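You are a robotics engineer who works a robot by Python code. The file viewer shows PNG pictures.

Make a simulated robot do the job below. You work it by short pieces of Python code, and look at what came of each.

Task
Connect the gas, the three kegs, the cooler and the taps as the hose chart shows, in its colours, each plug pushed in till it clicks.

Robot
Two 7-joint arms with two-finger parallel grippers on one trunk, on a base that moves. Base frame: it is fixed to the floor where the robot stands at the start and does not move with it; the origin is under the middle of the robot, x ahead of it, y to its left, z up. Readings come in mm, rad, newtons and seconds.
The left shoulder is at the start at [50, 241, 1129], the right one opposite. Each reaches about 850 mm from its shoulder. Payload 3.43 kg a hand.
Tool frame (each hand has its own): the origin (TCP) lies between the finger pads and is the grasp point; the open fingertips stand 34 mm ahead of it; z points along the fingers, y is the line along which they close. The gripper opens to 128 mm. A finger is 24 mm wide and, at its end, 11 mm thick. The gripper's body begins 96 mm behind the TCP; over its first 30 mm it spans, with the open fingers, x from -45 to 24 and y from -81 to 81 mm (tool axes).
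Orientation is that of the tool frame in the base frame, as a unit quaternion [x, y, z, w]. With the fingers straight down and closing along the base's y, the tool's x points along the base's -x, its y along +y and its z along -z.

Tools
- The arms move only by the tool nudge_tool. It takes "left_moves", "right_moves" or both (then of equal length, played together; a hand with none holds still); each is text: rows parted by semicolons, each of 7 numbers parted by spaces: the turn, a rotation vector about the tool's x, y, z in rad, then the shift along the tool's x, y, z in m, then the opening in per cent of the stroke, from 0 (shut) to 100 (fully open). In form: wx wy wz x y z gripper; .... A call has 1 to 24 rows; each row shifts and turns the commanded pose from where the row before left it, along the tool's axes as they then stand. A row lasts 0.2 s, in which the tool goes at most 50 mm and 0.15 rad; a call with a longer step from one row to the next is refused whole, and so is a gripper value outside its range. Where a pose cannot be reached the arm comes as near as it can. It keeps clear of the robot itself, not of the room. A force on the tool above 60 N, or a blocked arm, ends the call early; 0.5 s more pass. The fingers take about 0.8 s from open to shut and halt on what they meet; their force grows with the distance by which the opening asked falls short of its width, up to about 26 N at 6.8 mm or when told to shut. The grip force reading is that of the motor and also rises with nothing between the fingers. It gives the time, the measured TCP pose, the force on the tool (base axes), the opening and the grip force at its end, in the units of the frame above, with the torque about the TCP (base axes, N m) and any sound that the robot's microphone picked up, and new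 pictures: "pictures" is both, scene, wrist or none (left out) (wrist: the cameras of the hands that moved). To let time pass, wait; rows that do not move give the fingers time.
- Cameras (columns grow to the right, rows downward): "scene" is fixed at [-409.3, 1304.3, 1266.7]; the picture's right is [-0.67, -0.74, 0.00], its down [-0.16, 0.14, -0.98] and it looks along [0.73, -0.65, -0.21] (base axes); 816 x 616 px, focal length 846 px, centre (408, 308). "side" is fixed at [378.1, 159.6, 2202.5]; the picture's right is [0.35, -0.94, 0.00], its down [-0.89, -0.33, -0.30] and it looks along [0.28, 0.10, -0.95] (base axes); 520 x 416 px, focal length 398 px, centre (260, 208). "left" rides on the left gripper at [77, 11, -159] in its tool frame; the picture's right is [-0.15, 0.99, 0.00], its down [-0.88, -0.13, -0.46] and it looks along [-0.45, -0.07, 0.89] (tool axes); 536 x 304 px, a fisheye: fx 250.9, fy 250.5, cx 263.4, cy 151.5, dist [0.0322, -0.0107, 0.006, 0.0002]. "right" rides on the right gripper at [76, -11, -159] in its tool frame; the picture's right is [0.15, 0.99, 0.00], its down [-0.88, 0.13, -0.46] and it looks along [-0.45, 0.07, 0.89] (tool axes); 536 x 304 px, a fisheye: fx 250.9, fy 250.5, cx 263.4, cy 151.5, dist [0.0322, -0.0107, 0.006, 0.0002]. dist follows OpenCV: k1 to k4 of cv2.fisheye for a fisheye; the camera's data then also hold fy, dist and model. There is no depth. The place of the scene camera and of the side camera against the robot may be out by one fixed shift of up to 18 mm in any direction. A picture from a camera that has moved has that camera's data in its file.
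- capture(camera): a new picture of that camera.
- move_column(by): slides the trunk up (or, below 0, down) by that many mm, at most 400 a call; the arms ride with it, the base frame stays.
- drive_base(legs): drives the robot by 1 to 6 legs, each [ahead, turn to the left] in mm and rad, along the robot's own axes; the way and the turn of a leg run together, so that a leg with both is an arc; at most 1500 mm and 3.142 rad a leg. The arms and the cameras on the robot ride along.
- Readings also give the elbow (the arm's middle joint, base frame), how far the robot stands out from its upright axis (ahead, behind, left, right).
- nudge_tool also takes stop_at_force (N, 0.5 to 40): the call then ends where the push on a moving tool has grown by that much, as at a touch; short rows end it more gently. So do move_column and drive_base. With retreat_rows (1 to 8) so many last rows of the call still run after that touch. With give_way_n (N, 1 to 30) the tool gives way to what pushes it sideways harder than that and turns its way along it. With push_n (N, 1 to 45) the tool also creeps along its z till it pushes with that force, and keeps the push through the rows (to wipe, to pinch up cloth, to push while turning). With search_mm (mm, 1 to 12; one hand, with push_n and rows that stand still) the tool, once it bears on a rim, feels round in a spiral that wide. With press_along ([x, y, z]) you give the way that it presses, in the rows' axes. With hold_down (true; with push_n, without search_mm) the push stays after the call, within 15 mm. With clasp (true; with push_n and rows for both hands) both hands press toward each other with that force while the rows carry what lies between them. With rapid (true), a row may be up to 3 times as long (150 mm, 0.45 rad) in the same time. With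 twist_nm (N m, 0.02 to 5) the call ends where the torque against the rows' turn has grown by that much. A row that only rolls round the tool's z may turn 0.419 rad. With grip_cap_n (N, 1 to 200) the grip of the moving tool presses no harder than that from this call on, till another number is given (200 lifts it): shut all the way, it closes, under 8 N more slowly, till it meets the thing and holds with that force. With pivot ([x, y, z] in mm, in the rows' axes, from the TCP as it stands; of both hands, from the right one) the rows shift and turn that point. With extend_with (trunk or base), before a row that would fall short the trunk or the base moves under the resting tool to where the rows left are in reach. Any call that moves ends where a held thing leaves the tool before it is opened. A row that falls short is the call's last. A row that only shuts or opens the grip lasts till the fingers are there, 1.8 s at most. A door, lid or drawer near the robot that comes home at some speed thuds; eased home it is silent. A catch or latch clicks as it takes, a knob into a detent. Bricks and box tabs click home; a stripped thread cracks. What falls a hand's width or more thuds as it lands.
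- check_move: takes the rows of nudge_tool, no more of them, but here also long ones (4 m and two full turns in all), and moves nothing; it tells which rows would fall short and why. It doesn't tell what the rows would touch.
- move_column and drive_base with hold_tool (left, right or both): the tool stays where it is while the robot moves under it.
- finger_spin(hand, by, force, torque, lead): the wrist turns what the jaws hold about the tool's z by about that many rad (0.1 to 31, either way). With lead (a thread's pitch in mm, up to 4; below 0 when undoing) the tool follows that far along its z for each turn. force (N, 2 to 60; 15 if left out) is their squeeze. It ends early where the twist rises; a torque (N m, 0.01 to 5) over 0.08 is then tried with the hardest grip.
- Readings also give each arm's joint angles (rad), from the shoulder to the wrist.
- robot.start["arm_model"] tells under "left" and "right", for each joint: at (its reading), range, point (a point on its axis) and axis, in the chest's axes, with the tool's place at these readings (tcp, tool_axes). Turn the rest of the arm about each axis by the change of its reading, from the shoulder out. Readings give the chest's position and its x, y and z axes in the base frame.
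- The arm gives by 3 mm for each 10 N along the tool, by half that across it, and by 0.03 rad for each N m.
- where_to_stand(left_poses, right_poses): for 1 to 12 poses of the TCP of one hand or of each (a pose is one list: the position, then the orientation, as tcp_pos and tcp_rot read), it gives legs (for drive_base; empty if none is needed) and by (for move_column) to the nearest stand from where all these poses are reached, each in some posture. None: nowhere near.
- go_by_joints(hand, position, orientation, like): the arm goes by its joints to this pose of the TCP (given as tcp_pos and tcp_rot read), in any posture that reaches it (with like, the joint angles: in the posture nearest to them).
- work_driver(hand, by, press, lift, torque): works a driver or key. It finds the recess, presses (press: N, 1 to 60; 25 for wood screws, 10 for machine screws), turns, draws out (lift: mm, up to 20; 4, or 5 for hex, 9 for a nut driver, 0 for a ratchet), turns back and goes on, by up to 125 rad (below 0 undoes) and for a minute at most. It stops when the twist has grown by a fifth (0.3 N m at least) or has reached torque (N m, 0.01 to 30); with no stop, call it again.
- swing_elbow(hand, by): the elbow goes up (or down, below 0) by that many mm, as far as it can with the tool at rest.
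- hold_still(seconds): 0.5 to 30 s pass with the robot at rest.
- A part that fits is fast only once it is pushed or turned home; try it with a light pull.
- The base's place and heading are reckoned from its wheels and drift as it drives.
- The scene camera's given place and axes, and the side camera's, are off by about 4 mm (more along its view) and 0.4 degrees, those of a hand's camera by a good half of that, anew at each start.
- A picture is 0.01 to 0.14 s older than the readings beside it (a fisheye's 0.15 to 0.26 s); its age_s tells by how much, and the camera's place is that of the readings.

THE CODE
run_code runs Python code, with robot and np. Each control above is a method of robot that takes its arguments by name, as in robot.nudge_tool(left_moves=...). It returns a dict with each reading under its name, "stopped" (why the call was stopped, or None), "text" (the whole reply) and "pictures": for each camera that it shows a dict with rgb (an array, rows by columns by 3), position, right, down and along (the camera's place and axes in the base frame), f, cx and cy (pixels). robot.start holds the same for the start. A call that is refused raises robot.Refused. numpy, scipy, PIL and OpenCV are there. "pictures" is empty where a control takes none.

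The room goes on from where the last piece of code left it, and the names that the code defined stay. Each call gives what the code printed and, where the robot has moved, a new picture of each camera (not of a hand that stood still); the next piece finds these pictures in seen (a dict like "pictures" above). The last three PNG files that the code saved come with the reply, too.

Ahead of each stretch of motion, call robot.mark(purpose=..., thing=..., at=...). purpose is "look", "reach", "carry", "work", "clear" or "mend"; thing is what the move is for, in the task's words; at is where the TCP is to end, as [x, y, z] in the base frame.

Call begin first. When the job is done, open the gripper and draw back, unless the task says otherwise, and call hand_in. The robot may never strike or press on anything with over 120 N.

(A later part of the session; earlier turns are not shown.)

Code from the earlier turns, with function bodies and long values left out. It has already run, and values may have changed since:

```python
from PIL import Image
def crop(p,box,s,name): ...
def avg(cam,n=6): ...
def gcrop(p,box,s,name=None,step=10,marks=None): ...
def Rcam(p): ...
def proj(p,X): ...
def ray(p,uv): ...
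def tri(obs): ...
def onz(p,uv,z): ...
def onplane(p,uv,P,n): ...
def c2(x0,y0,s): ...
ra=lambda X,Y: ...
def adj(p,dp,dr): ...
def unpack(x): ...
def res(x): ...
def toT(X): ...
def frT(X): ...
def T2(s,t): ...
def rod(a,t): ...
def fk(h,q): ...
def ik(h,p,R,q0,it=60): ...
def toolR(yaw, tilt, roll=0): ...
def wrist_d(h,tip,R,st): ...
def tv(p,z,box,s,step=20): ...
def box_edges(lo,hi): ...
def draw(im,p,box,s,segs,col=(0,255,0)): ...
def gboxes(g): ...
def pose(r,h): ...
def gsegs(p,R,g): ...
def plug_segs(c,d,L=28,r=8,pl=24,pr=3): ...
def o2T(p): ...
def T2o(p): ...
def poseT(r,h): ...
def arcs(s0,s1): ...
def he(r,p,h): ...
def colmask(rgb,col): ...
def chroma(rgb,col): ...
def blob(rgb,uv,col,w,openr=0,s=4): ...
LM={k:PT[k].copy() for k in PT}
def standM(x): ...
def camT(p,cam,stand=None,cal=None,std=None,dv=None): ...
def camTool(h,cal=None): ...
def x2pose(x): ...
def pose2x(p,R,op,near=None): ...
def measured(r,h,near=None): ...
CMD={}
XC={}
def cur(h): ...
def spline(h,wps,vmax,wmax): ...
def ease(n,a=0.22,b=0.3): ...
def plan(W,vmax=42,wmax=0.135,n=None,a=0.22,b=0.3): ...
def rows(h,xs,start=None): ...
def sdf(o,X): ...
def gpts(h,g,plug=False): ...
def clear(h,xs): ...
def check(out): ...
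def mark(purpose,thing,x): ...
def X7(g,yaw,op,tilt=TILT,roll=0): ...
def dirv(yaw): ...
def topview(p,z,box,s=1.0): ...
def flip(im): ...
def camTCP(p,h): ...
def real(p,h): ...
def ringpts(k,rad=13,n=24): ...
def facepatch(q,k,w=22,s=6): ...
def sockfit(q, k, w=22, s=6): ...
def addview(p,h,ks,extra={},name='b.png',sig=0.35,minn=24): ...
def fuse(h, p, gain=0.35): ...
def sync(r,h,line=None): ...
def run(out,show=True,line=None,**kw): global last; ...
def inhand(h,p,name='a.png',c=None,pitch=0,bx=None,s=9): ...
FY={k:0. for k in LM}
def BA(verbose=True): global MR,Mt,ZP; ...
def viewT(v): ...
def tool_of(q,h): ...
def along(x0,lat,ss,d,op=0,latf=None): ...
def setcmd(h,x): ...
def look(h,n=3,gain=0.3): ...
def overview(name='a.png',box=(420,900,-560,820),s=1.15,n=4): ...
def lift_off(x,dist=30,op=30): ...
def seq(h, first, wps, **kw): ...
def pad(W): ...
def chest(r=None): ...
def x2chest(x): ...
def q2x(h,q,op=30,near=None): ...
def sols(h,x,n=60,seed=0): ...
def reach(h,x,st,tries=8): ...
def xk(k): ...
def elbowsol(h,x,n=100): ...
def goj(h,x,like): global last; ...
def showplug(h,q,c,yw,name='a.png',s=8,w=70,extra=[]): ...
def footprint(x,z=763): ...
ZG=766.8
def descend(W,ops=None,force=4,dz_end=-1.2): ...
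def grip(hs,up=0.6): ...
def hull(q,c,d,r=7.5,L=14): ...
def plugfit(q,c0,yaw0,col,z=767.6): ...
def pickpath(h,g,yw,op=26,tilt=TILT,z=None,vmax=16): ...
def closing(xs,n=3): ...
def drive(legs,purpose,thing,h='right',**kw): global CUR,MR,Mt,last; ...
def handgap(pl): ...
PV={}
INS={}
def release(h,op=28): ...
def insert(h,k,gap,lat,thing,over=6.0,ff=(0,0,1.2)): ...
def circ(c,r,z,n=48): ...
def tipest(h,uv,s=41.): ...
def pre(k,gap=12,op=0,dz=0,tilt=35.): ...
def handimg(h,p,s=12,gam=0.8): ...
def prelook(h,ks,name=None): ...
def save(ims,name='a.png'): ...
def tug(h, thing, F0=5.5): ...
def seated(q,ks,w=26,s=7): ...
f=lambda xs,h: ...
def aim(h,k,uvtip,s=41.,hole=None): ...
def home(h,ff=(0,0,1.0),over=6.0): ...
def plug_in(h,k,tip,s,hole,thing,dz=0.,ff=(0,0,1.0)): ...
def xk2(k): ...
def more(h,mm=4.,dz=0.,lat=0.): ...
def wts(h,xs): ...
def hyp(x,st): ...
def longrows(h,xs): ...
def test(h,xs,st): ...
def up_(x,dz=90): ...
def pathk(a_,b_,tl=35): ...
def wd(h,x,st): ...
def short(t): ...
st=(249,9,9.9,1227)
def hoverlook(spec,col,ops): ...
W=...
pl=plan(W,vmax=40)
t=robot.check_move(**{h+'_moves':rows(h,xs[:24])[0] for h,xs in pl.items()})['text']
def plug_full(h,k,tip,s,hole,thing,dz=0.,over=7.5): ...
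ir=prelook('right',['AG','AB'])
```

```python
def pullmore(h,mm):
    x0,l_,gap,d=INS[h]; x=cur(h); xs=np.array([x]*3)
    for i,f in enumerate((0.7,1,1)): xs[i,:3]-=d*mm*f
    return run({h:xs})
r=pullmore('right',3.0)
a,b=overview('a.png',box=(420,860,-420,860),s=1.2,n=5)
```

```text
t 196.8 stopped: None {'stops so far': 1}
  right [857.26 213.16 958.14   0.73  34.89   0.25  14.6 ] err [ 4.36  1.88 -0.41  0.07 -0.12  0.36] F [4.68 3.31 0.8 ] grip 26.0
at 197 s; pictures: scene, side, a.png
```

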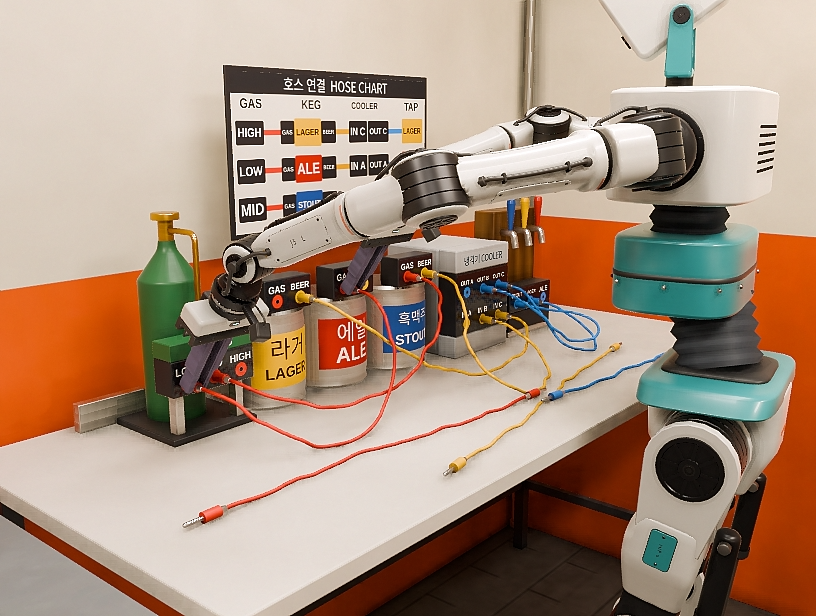

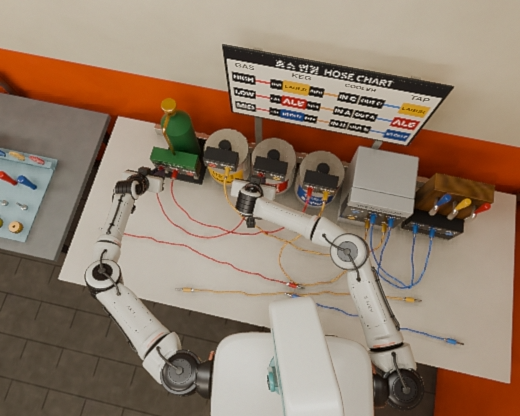

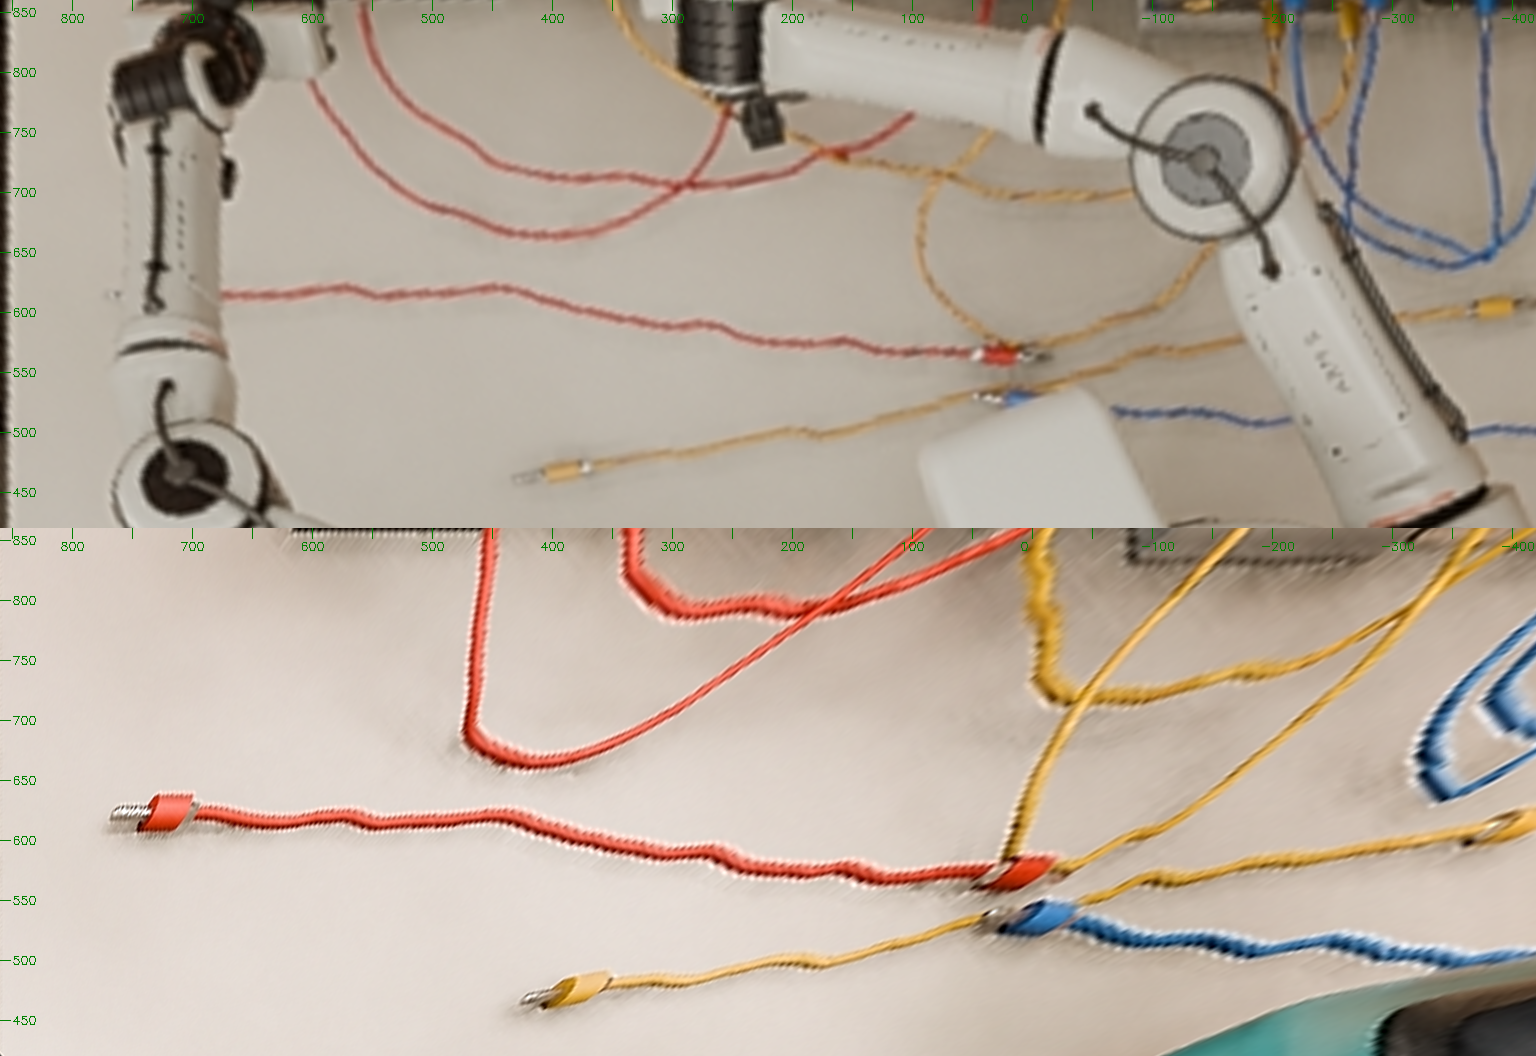

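```python
gl=np.array([614,727,768.]); yl=90.; gy=np.array([603,-383,768.]); yy=-84.
hl=X7(gl-dirv(yl)*10+[0,0,22],yl,26); hr=X7(gy-dirv(yy)*10+[0,0,26],yy,25)
rl=release('left'); rr=release('right')
keep={h:(CMD[h],XC[h]) for h in CMD}
setcmd('left',rl[-1]); setcmd('right',rr[-1])
W={'left':[lift_off(rl[-1],34,28),X7([760,620,890],18,27),X7([690,675,855],50,26),X7([632,706,812],80,26),hl],
   'right':[lift_off(rr[-1],34,28),X7([745,130,1010],-12,27),X7([690,-110,960],-42,26),X7([618,-320,845],-72,25),hr]}
pl=plan(W)
for h in keep: CMD[h],XC[h]=keep[h]
full={'left':np.vstack([rl,pl['left']]),'right':np.vstack([rr,pl['right']])}
check(full); print(handgap(full)); print([wd('right',x,st) for x in pl['right']])
```

```text
left 23 rows {'finger': (6.7, 'gaspanel', 1), 'body': (81.3, 'pipe', 1), 'cam': (174.7, 'gaspanel', 1)}
right 23 rows {'finger': (9.3, 'headA', 1), 'body': (108.5, 'headA', 0), 'cam': (186.9, 'headA', 0)}
every row is in reach
241.8
[556, 547, 530, 500, 466, 440, 414, 387, 361, 338, 319, 301, 286, 276, 273, 277, 286, 298, 310, 319, 324]
at 197 s; pictures: scene, side
```

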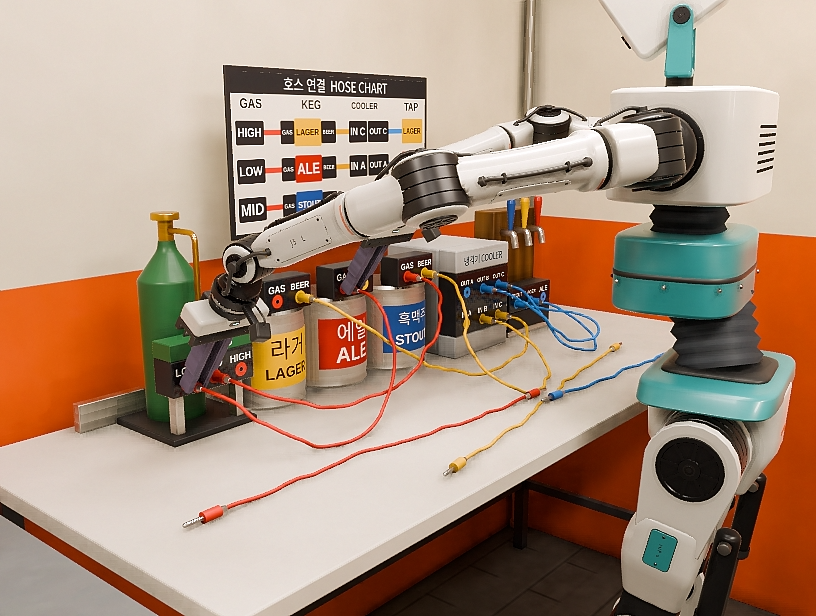

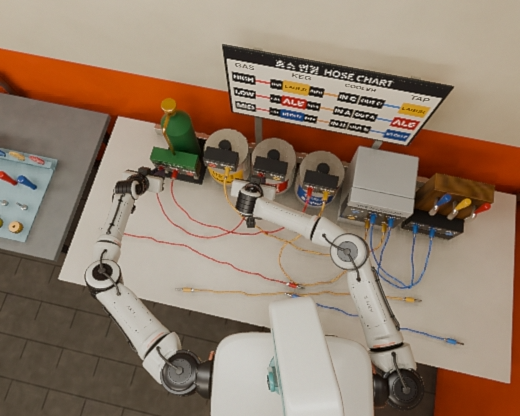

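```python
mark('clear','red hose plugs in LOW and ALE gas',rl[-1]); run({'left':rl,'right':rr})
mark('reach','red hose for HIGH to LAGER gas',pl['left'][-1]); r=run(pl)
G=hoverlook({'left':(gl,yl)},'R',{'left':26})
# reach for drag + carry
gL,yL=G['left']
for v_ in (830,860):
    print(v_,short(robot.check_move(left_moves=longrows('left',[X7(gL,yL,0),X7([622,v_,780],88,0),X7([690,v_-80,870],55,0),X7([720,560,900],15,0),pre('HIGH',14),pre('HIGH',-34)]))['text']))
```

```text
t 198.7 stopped: None {'left_mean force': [1.62, 0.23, -0.75], 'right_mean force': [0.02, 0.6, -0.1], 'stops so far': 1}
  left [845.38 582.81 859.09   0.33  35.05   0.49  27.6 ] err [-0.41  0.21  0.44  0.32  0.    0.54] F [-0.3   0.04  0.5 ] grip 0.0
  right [857.23 213.02 958.07   0.77  34.68   0.38  28.8 ] err [ 4.33  1.74 -0.48  0.11 -0.33  0.48] F [-0.52 -0.13 -0.5 ] grip 0.0
t 203.3 stopped: None {'stops so far': 1}
  left [611.9  716.29 790.12  90.24  35.14  -0.11  26.7 ] err [-2.1  -0.71  0.12  0.24  0.14 -0.11] F [-1.03 -0.16 -0.5 ] grip 0.1
  right [ 603.45 -372.54  792.15  -84.04   34.94   -0.36   25.  ] err [ 1.49  0.51 -1.85 -0.04 -0.06 -0.36] F [0.86 0.39 0.1 ] grip 0.0
plug [611.27 726.56  91.08] score 27.6
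box (np.int64(193), np.int64(43), np.int64(333), np.int64(183)) scale 5
830 OK
860 row 2 row 2: joint 4 at its end  13.0 mm and 0.0 rad
at 203 s; pictures: scene, right, left, side, a.png
```

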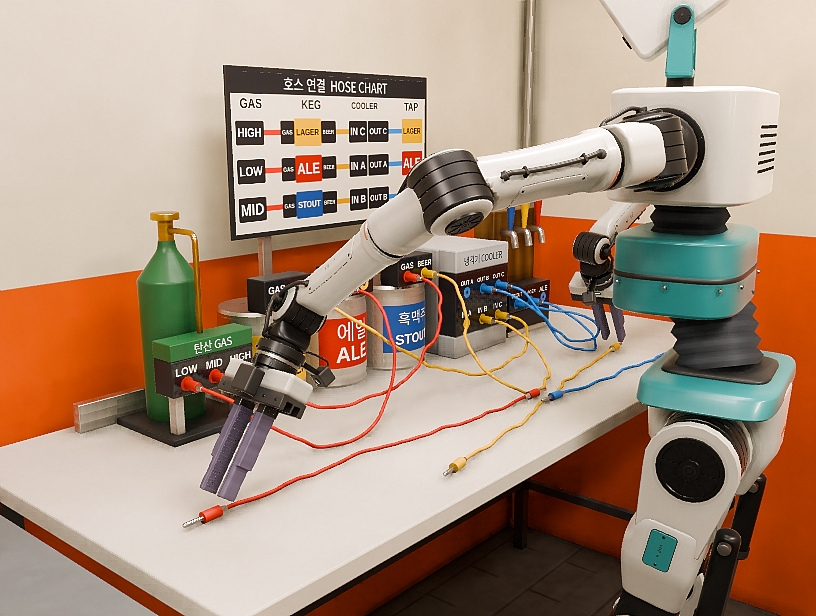

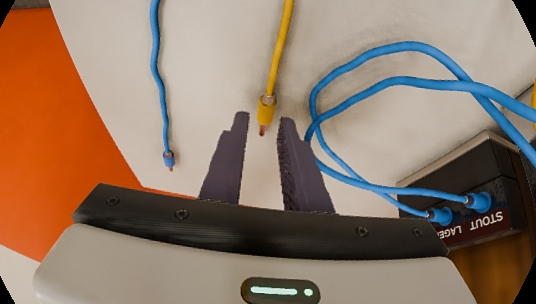

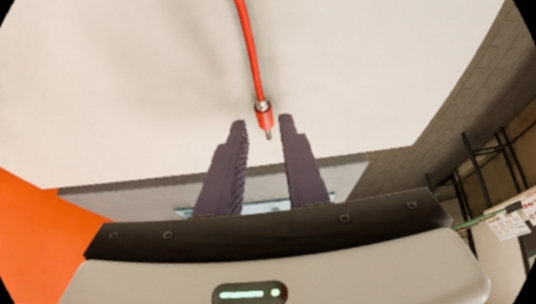

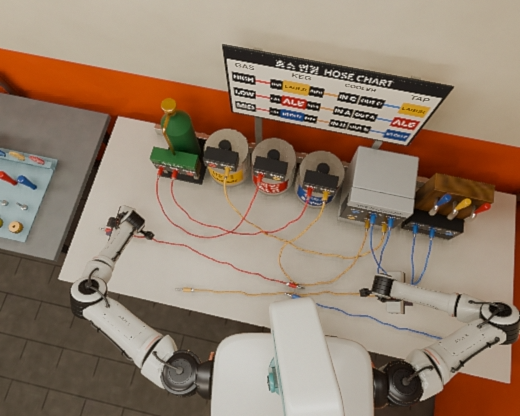

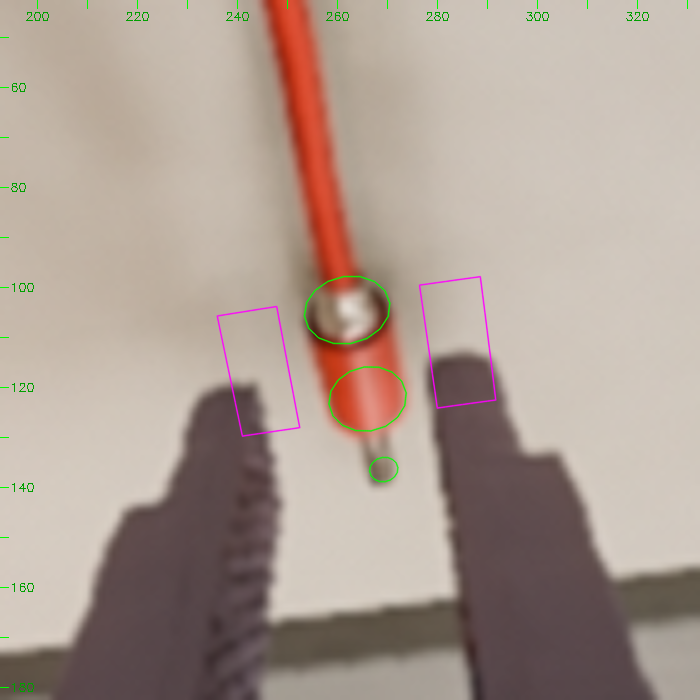

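```python
gL2=gL+dirv(yL)*2.3
mark('reach','red hose for HIGH to LAGER gas',X7([*gL2[:2],ZG],yL,26))
r=descend({'left':(gL2,yL)},{'left':26},dz_end=-0.6)
m=measured(r,'left',XC['left']); print(XC['left'])
if m[2]<769.2:
    x=cur('left'); x[2]+=0.1 if r['stopped'] else 0.3; x[6]=0; r=run({'left':np.array([x]*3)})
    p,q=look('left',gain=0); save([handimg('left',p)],'a.png')
```

```text
t 204.9 stopped: None {'stops so far': 1}
  left [611.92 728.92 766.65  91.01  35.24  -0.11  26.7 ] err [ 0.69  0.06  0.45 -0.08  0.2  -0.11] F [0.64 1.02 0.7 ] grip 0.0
[611.23 728.86 766.2   91.08  35.04   0.    26.  ]
t 206.1 stopped: None {'left_mean force': [0.18, -0.37, 0.08], 'right_mean force': [-0.03, -0.24, 0.02], 'stops so far': 1}
  left [611.82 728.93 766.65  91.01  35.24  -0.11  14.3 ] err [ 0.59  0.07  0.15 -0.08  0.2  -0.11] F [-0.48  0.17  0.  ] grip 25.8
left nominal tip [268.01 151.45]
at 206 s; pictures: scene, left, side, a.png
```

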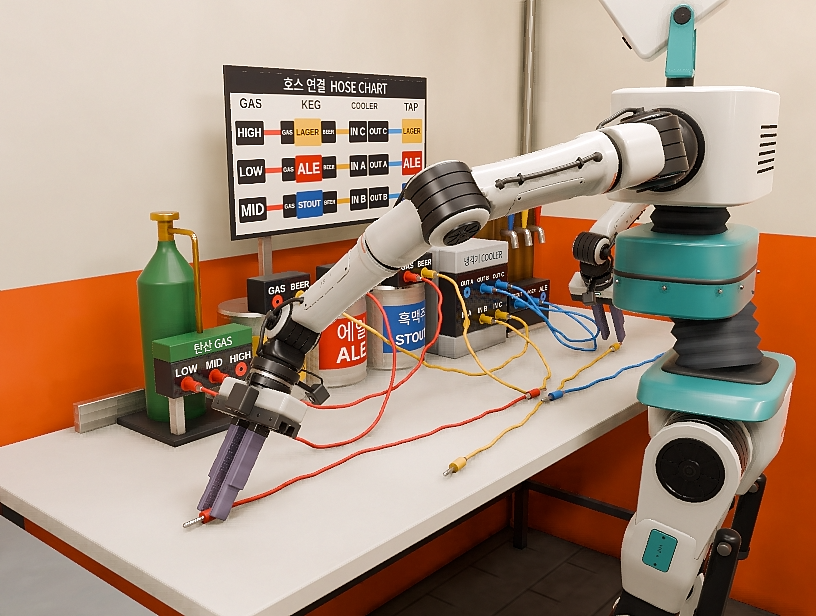

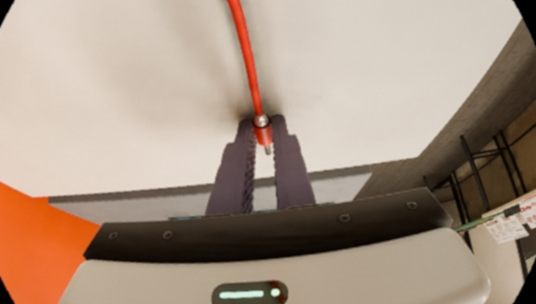

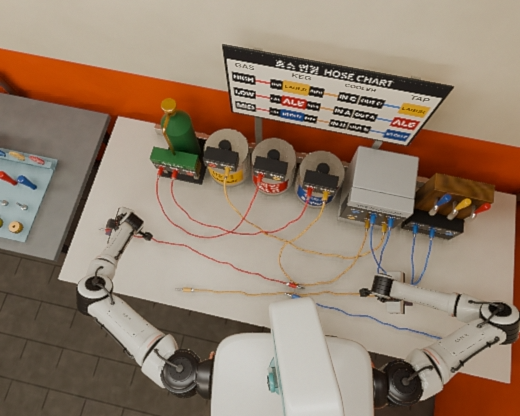

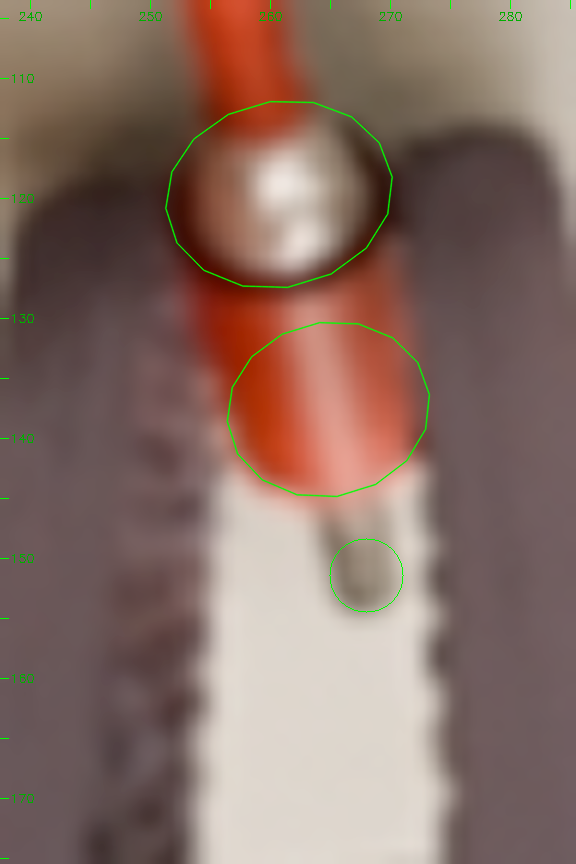

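```python
W={'left':[X7([614,790,785],90,0),X7([630,824,812],82,0),X7([675,750,885],52,0),X7([715,570,915],15,0),X7([765,478,885],2,0),pre('HIGH',14)]}
pl=plan(W,vmax=42); check(pl)
t=robot.check_move(**{h+'_moves':rows(h,xs[:24])[0] for h,xs in pl.items()})['text']
if 'every row' in t:
    mark('carry','red hose for HIGH to LAGER gas',pl['left'][-1]); r=run(pl)
    il=prelook('left',['HIGH']); BA(); save([il],'a.png')
```

```text
left 19 rows {'finger': (46.9, 'gaspanel', 18), 'body': (116.3, 'headL', 18), 'cam': (213.6, 'gaspanel', 18)}
every row is in reach
t 210.3 stopped: None {'stops so far': 1}
  left [805.03 474.74 857.1   -0.17  35.09   0.04  14.3 ] err [-0.52  0.35 -2.01 -0.17  0.09  0.04] F [0.21 0.07 0.3 ] grip 26.0
  HIGH (array([-0.17,  0.78]), np.float64(12.22), 35)
left nominal tip [268.01 151.45]
cost 75.9 n 824 ZP 769.04 dv [-0.16  0.1  -0.36  0.06  0.35  0.08]
left [ 1.09 -0.75 -1.4  -2.1   0.15 -3.81]
right [-0.54  0.49 -0.54 -1.93  3.31  0.79]
{0: array([0., 0., 0.]), 1: array([-3.09, -1.  ,  0.02]), 2: array([0., 0., 0.]), 3: array([-4.22, -1.78, -3.62]), 4: array([-3.98, -1.14, -3.43]), 5: array([-2.64, -3.77,  1.76])}
at 210 s; pictures: scene, left, side, a.png
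```

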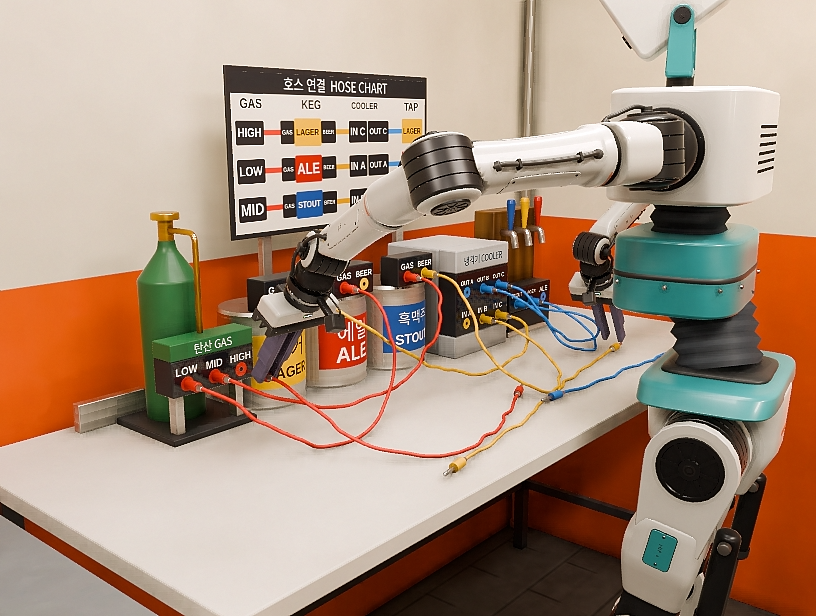

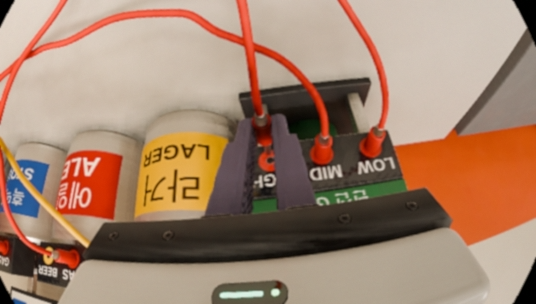

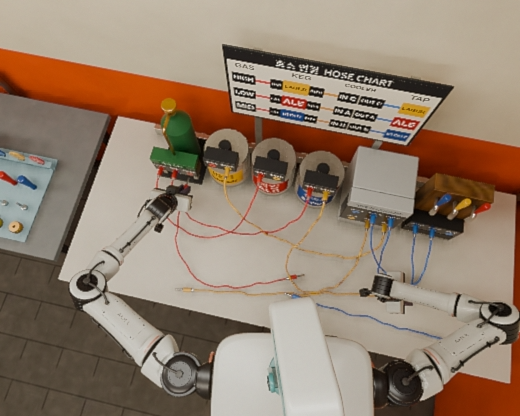

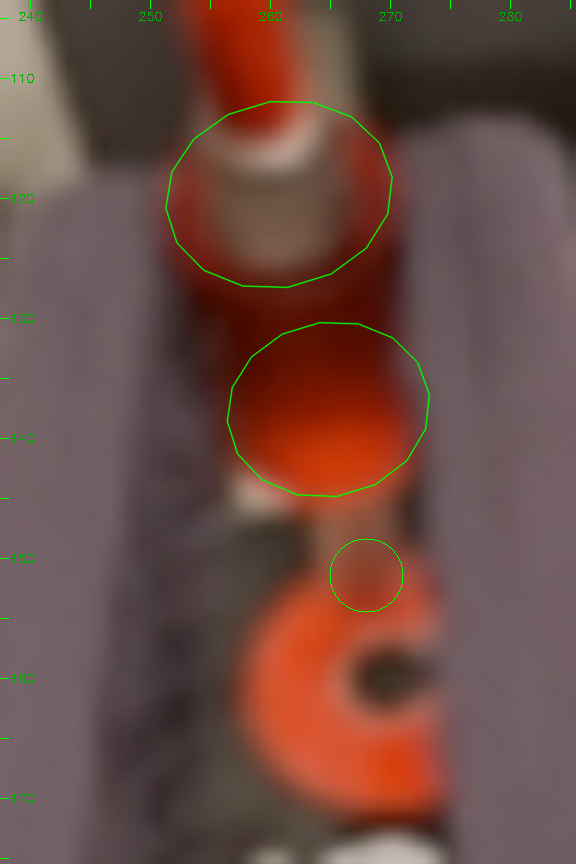

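```python
a,b=overview('a.png',box=(420,860,-320,620),s=1.5,n=6)
Image.fromarray(gcrop(b,(420,330,620,480),7,step=10)).save('b.png')
Image.fromarray(gcrop(a,(220,235,370,320),9,step=10)).save('c.png')
```

```text
at 211 s; pictures: a.png, b.png, c.png
```

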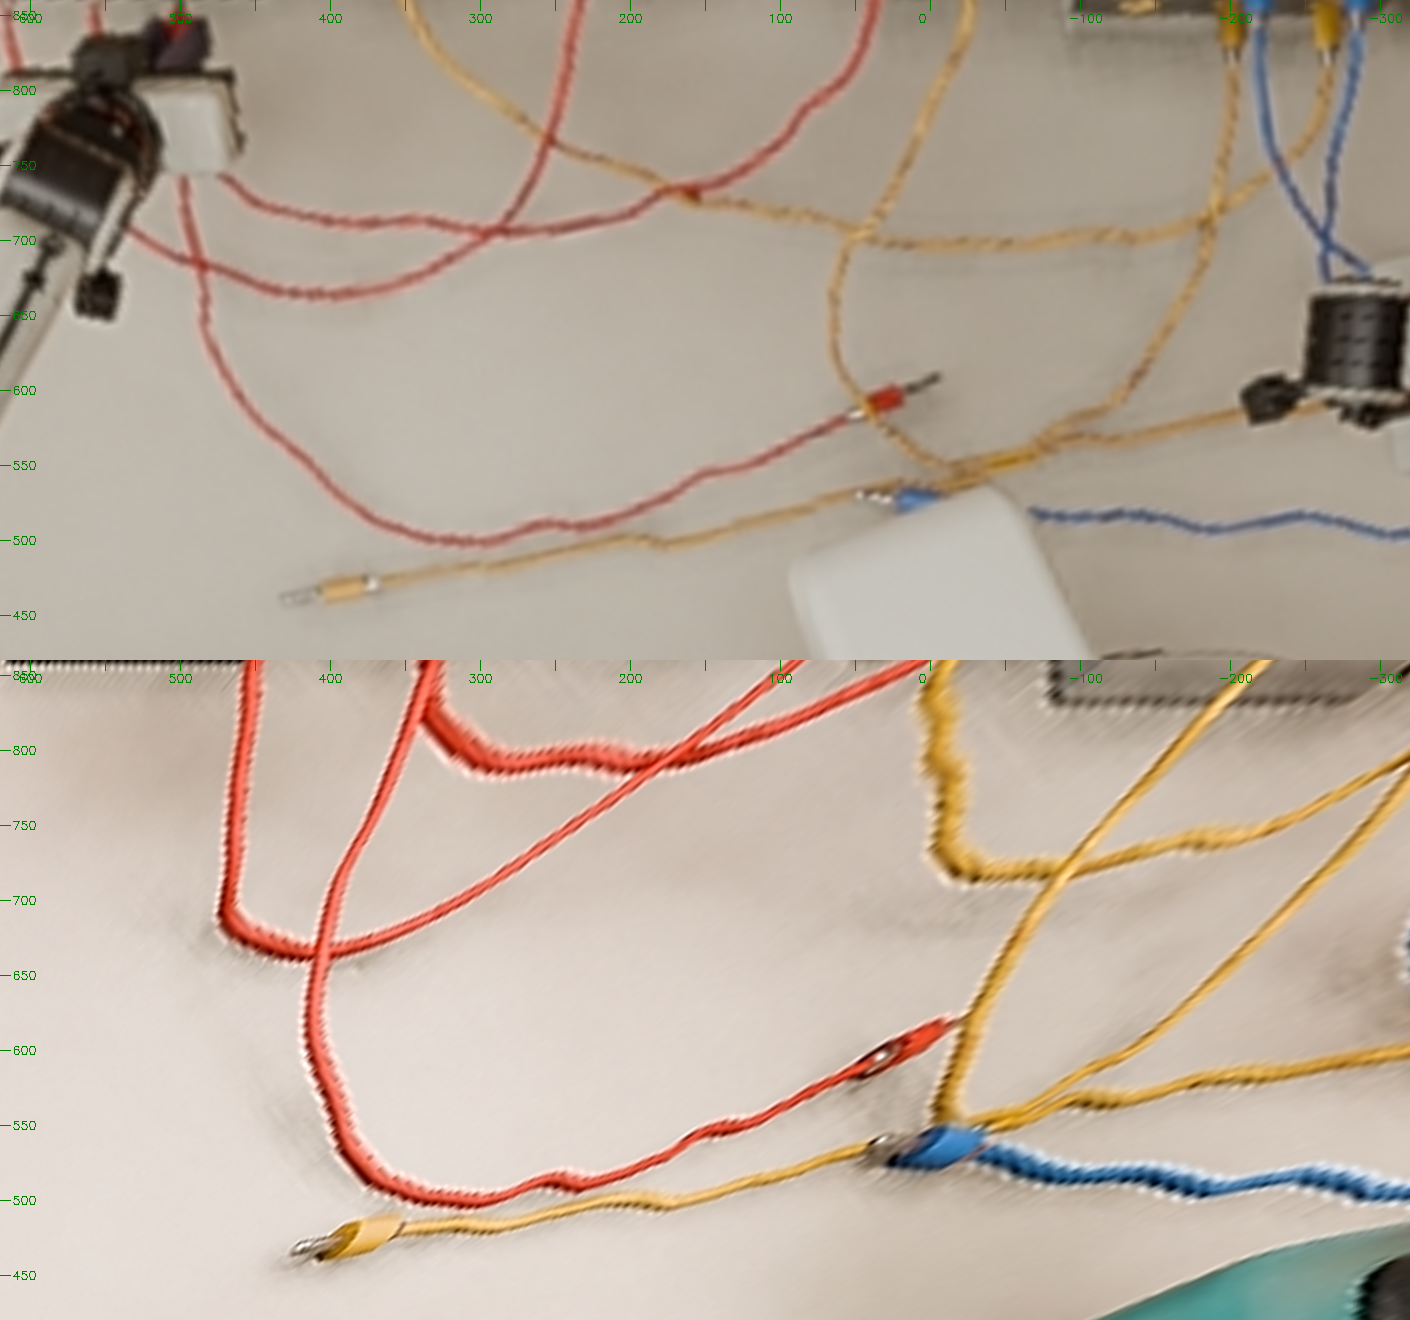

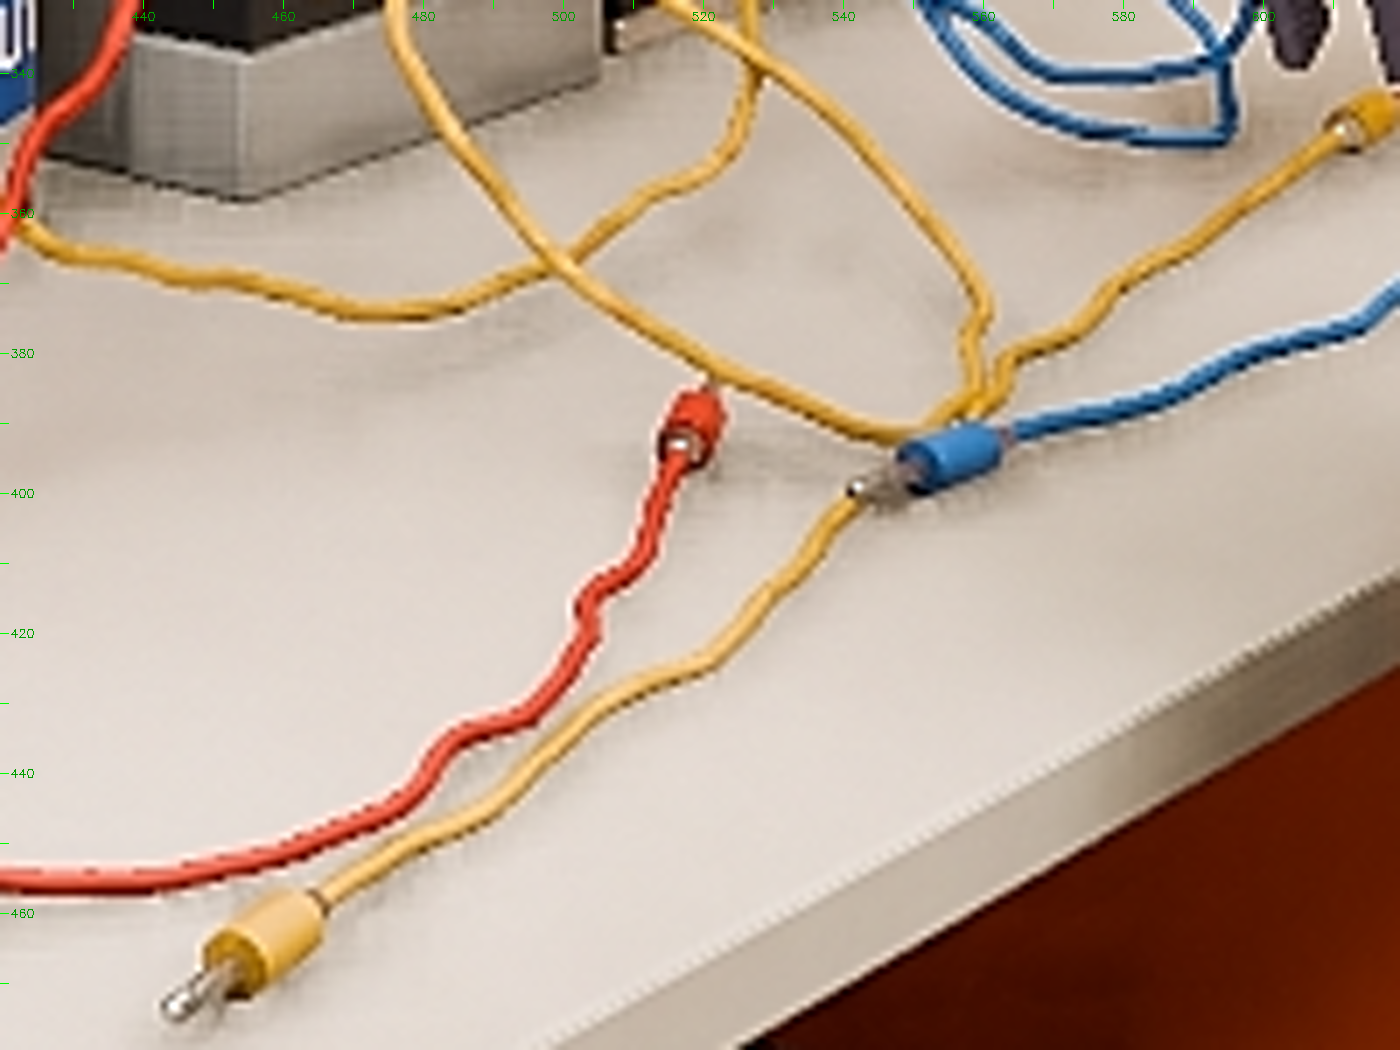

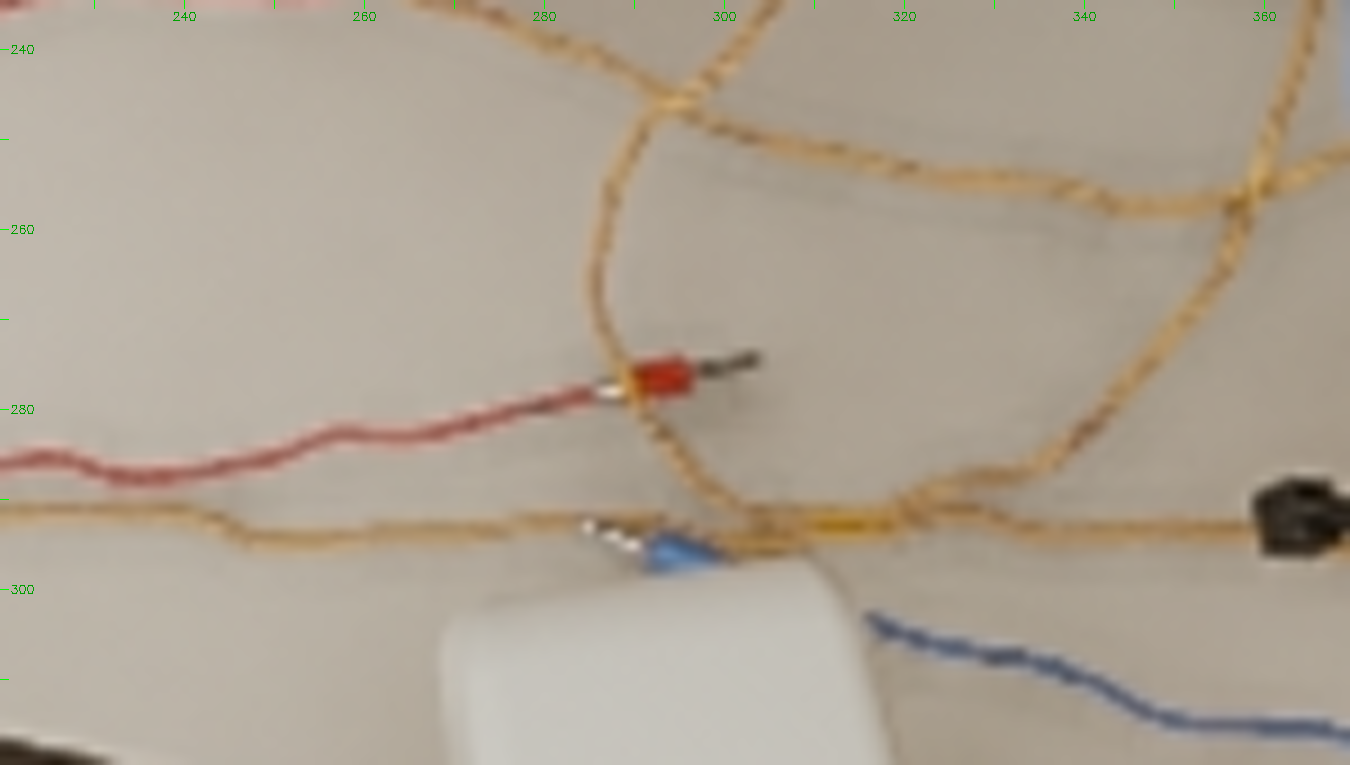

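```python
r=plug_full('left','HIGH',(267.7,152.2),42.3,(269.7,160.0),'red hose plug into HIGH',dz=0.,over=6.5)
a,b=overview('a.png',box=(420,860,-320,620),s=1.5,n=6)
Image.fromarray(gcrop(b,(470,330,600,430),10,step=10)).save('b.png')
Image.fromarray(gcrop(a,(255,235,345,305),14,step=10)).save('c.png')
```

```text
left HIGH tip (ahead,left,up) [42.3  -0.45  0.09] gap 13.6 fix [0.   0.15 0.86] socket px [269.52 160.32] (269.7, 160.0)
t 212.5 stopped: None {'stops so far': 1}
  left [827.94 474.78 859.91  -0.38  35.13   0.    14.3 ] err [ 0.36  0.06  0.3  -0.38  0.12  0.  ] F [0.28 0.57 0.2 ] grip 25.9
t 214.2 stopped: None {'heard': 'snap', 'stops so far': 1}
  left [848.41 475.29 859.42  -0.3   33.92  -0.07  14.3 ] err [-6.68  0.58 -0.89 -0.3  -1.08 -0.06] F [-10.83  -1.78   1.8 ] grip 26.1
t 215.3 stopped: None {'left_mean force': [3.81, 1.78, -3.07], 'right_mean force': [-0.48, 0.14, 0.11], 'stops so far': 1}
  left [848.34 473.88 859.45  -0.13  35.24   0.03  14.3 ] err [ 2.4  -0.84 -0.17 -0.13  0.23  0.04] F [ 4.21  0.55 -2.5 ] grip 26.1
at 215 s; pictures: scene, left, side, a.png, b.png, c.png
```

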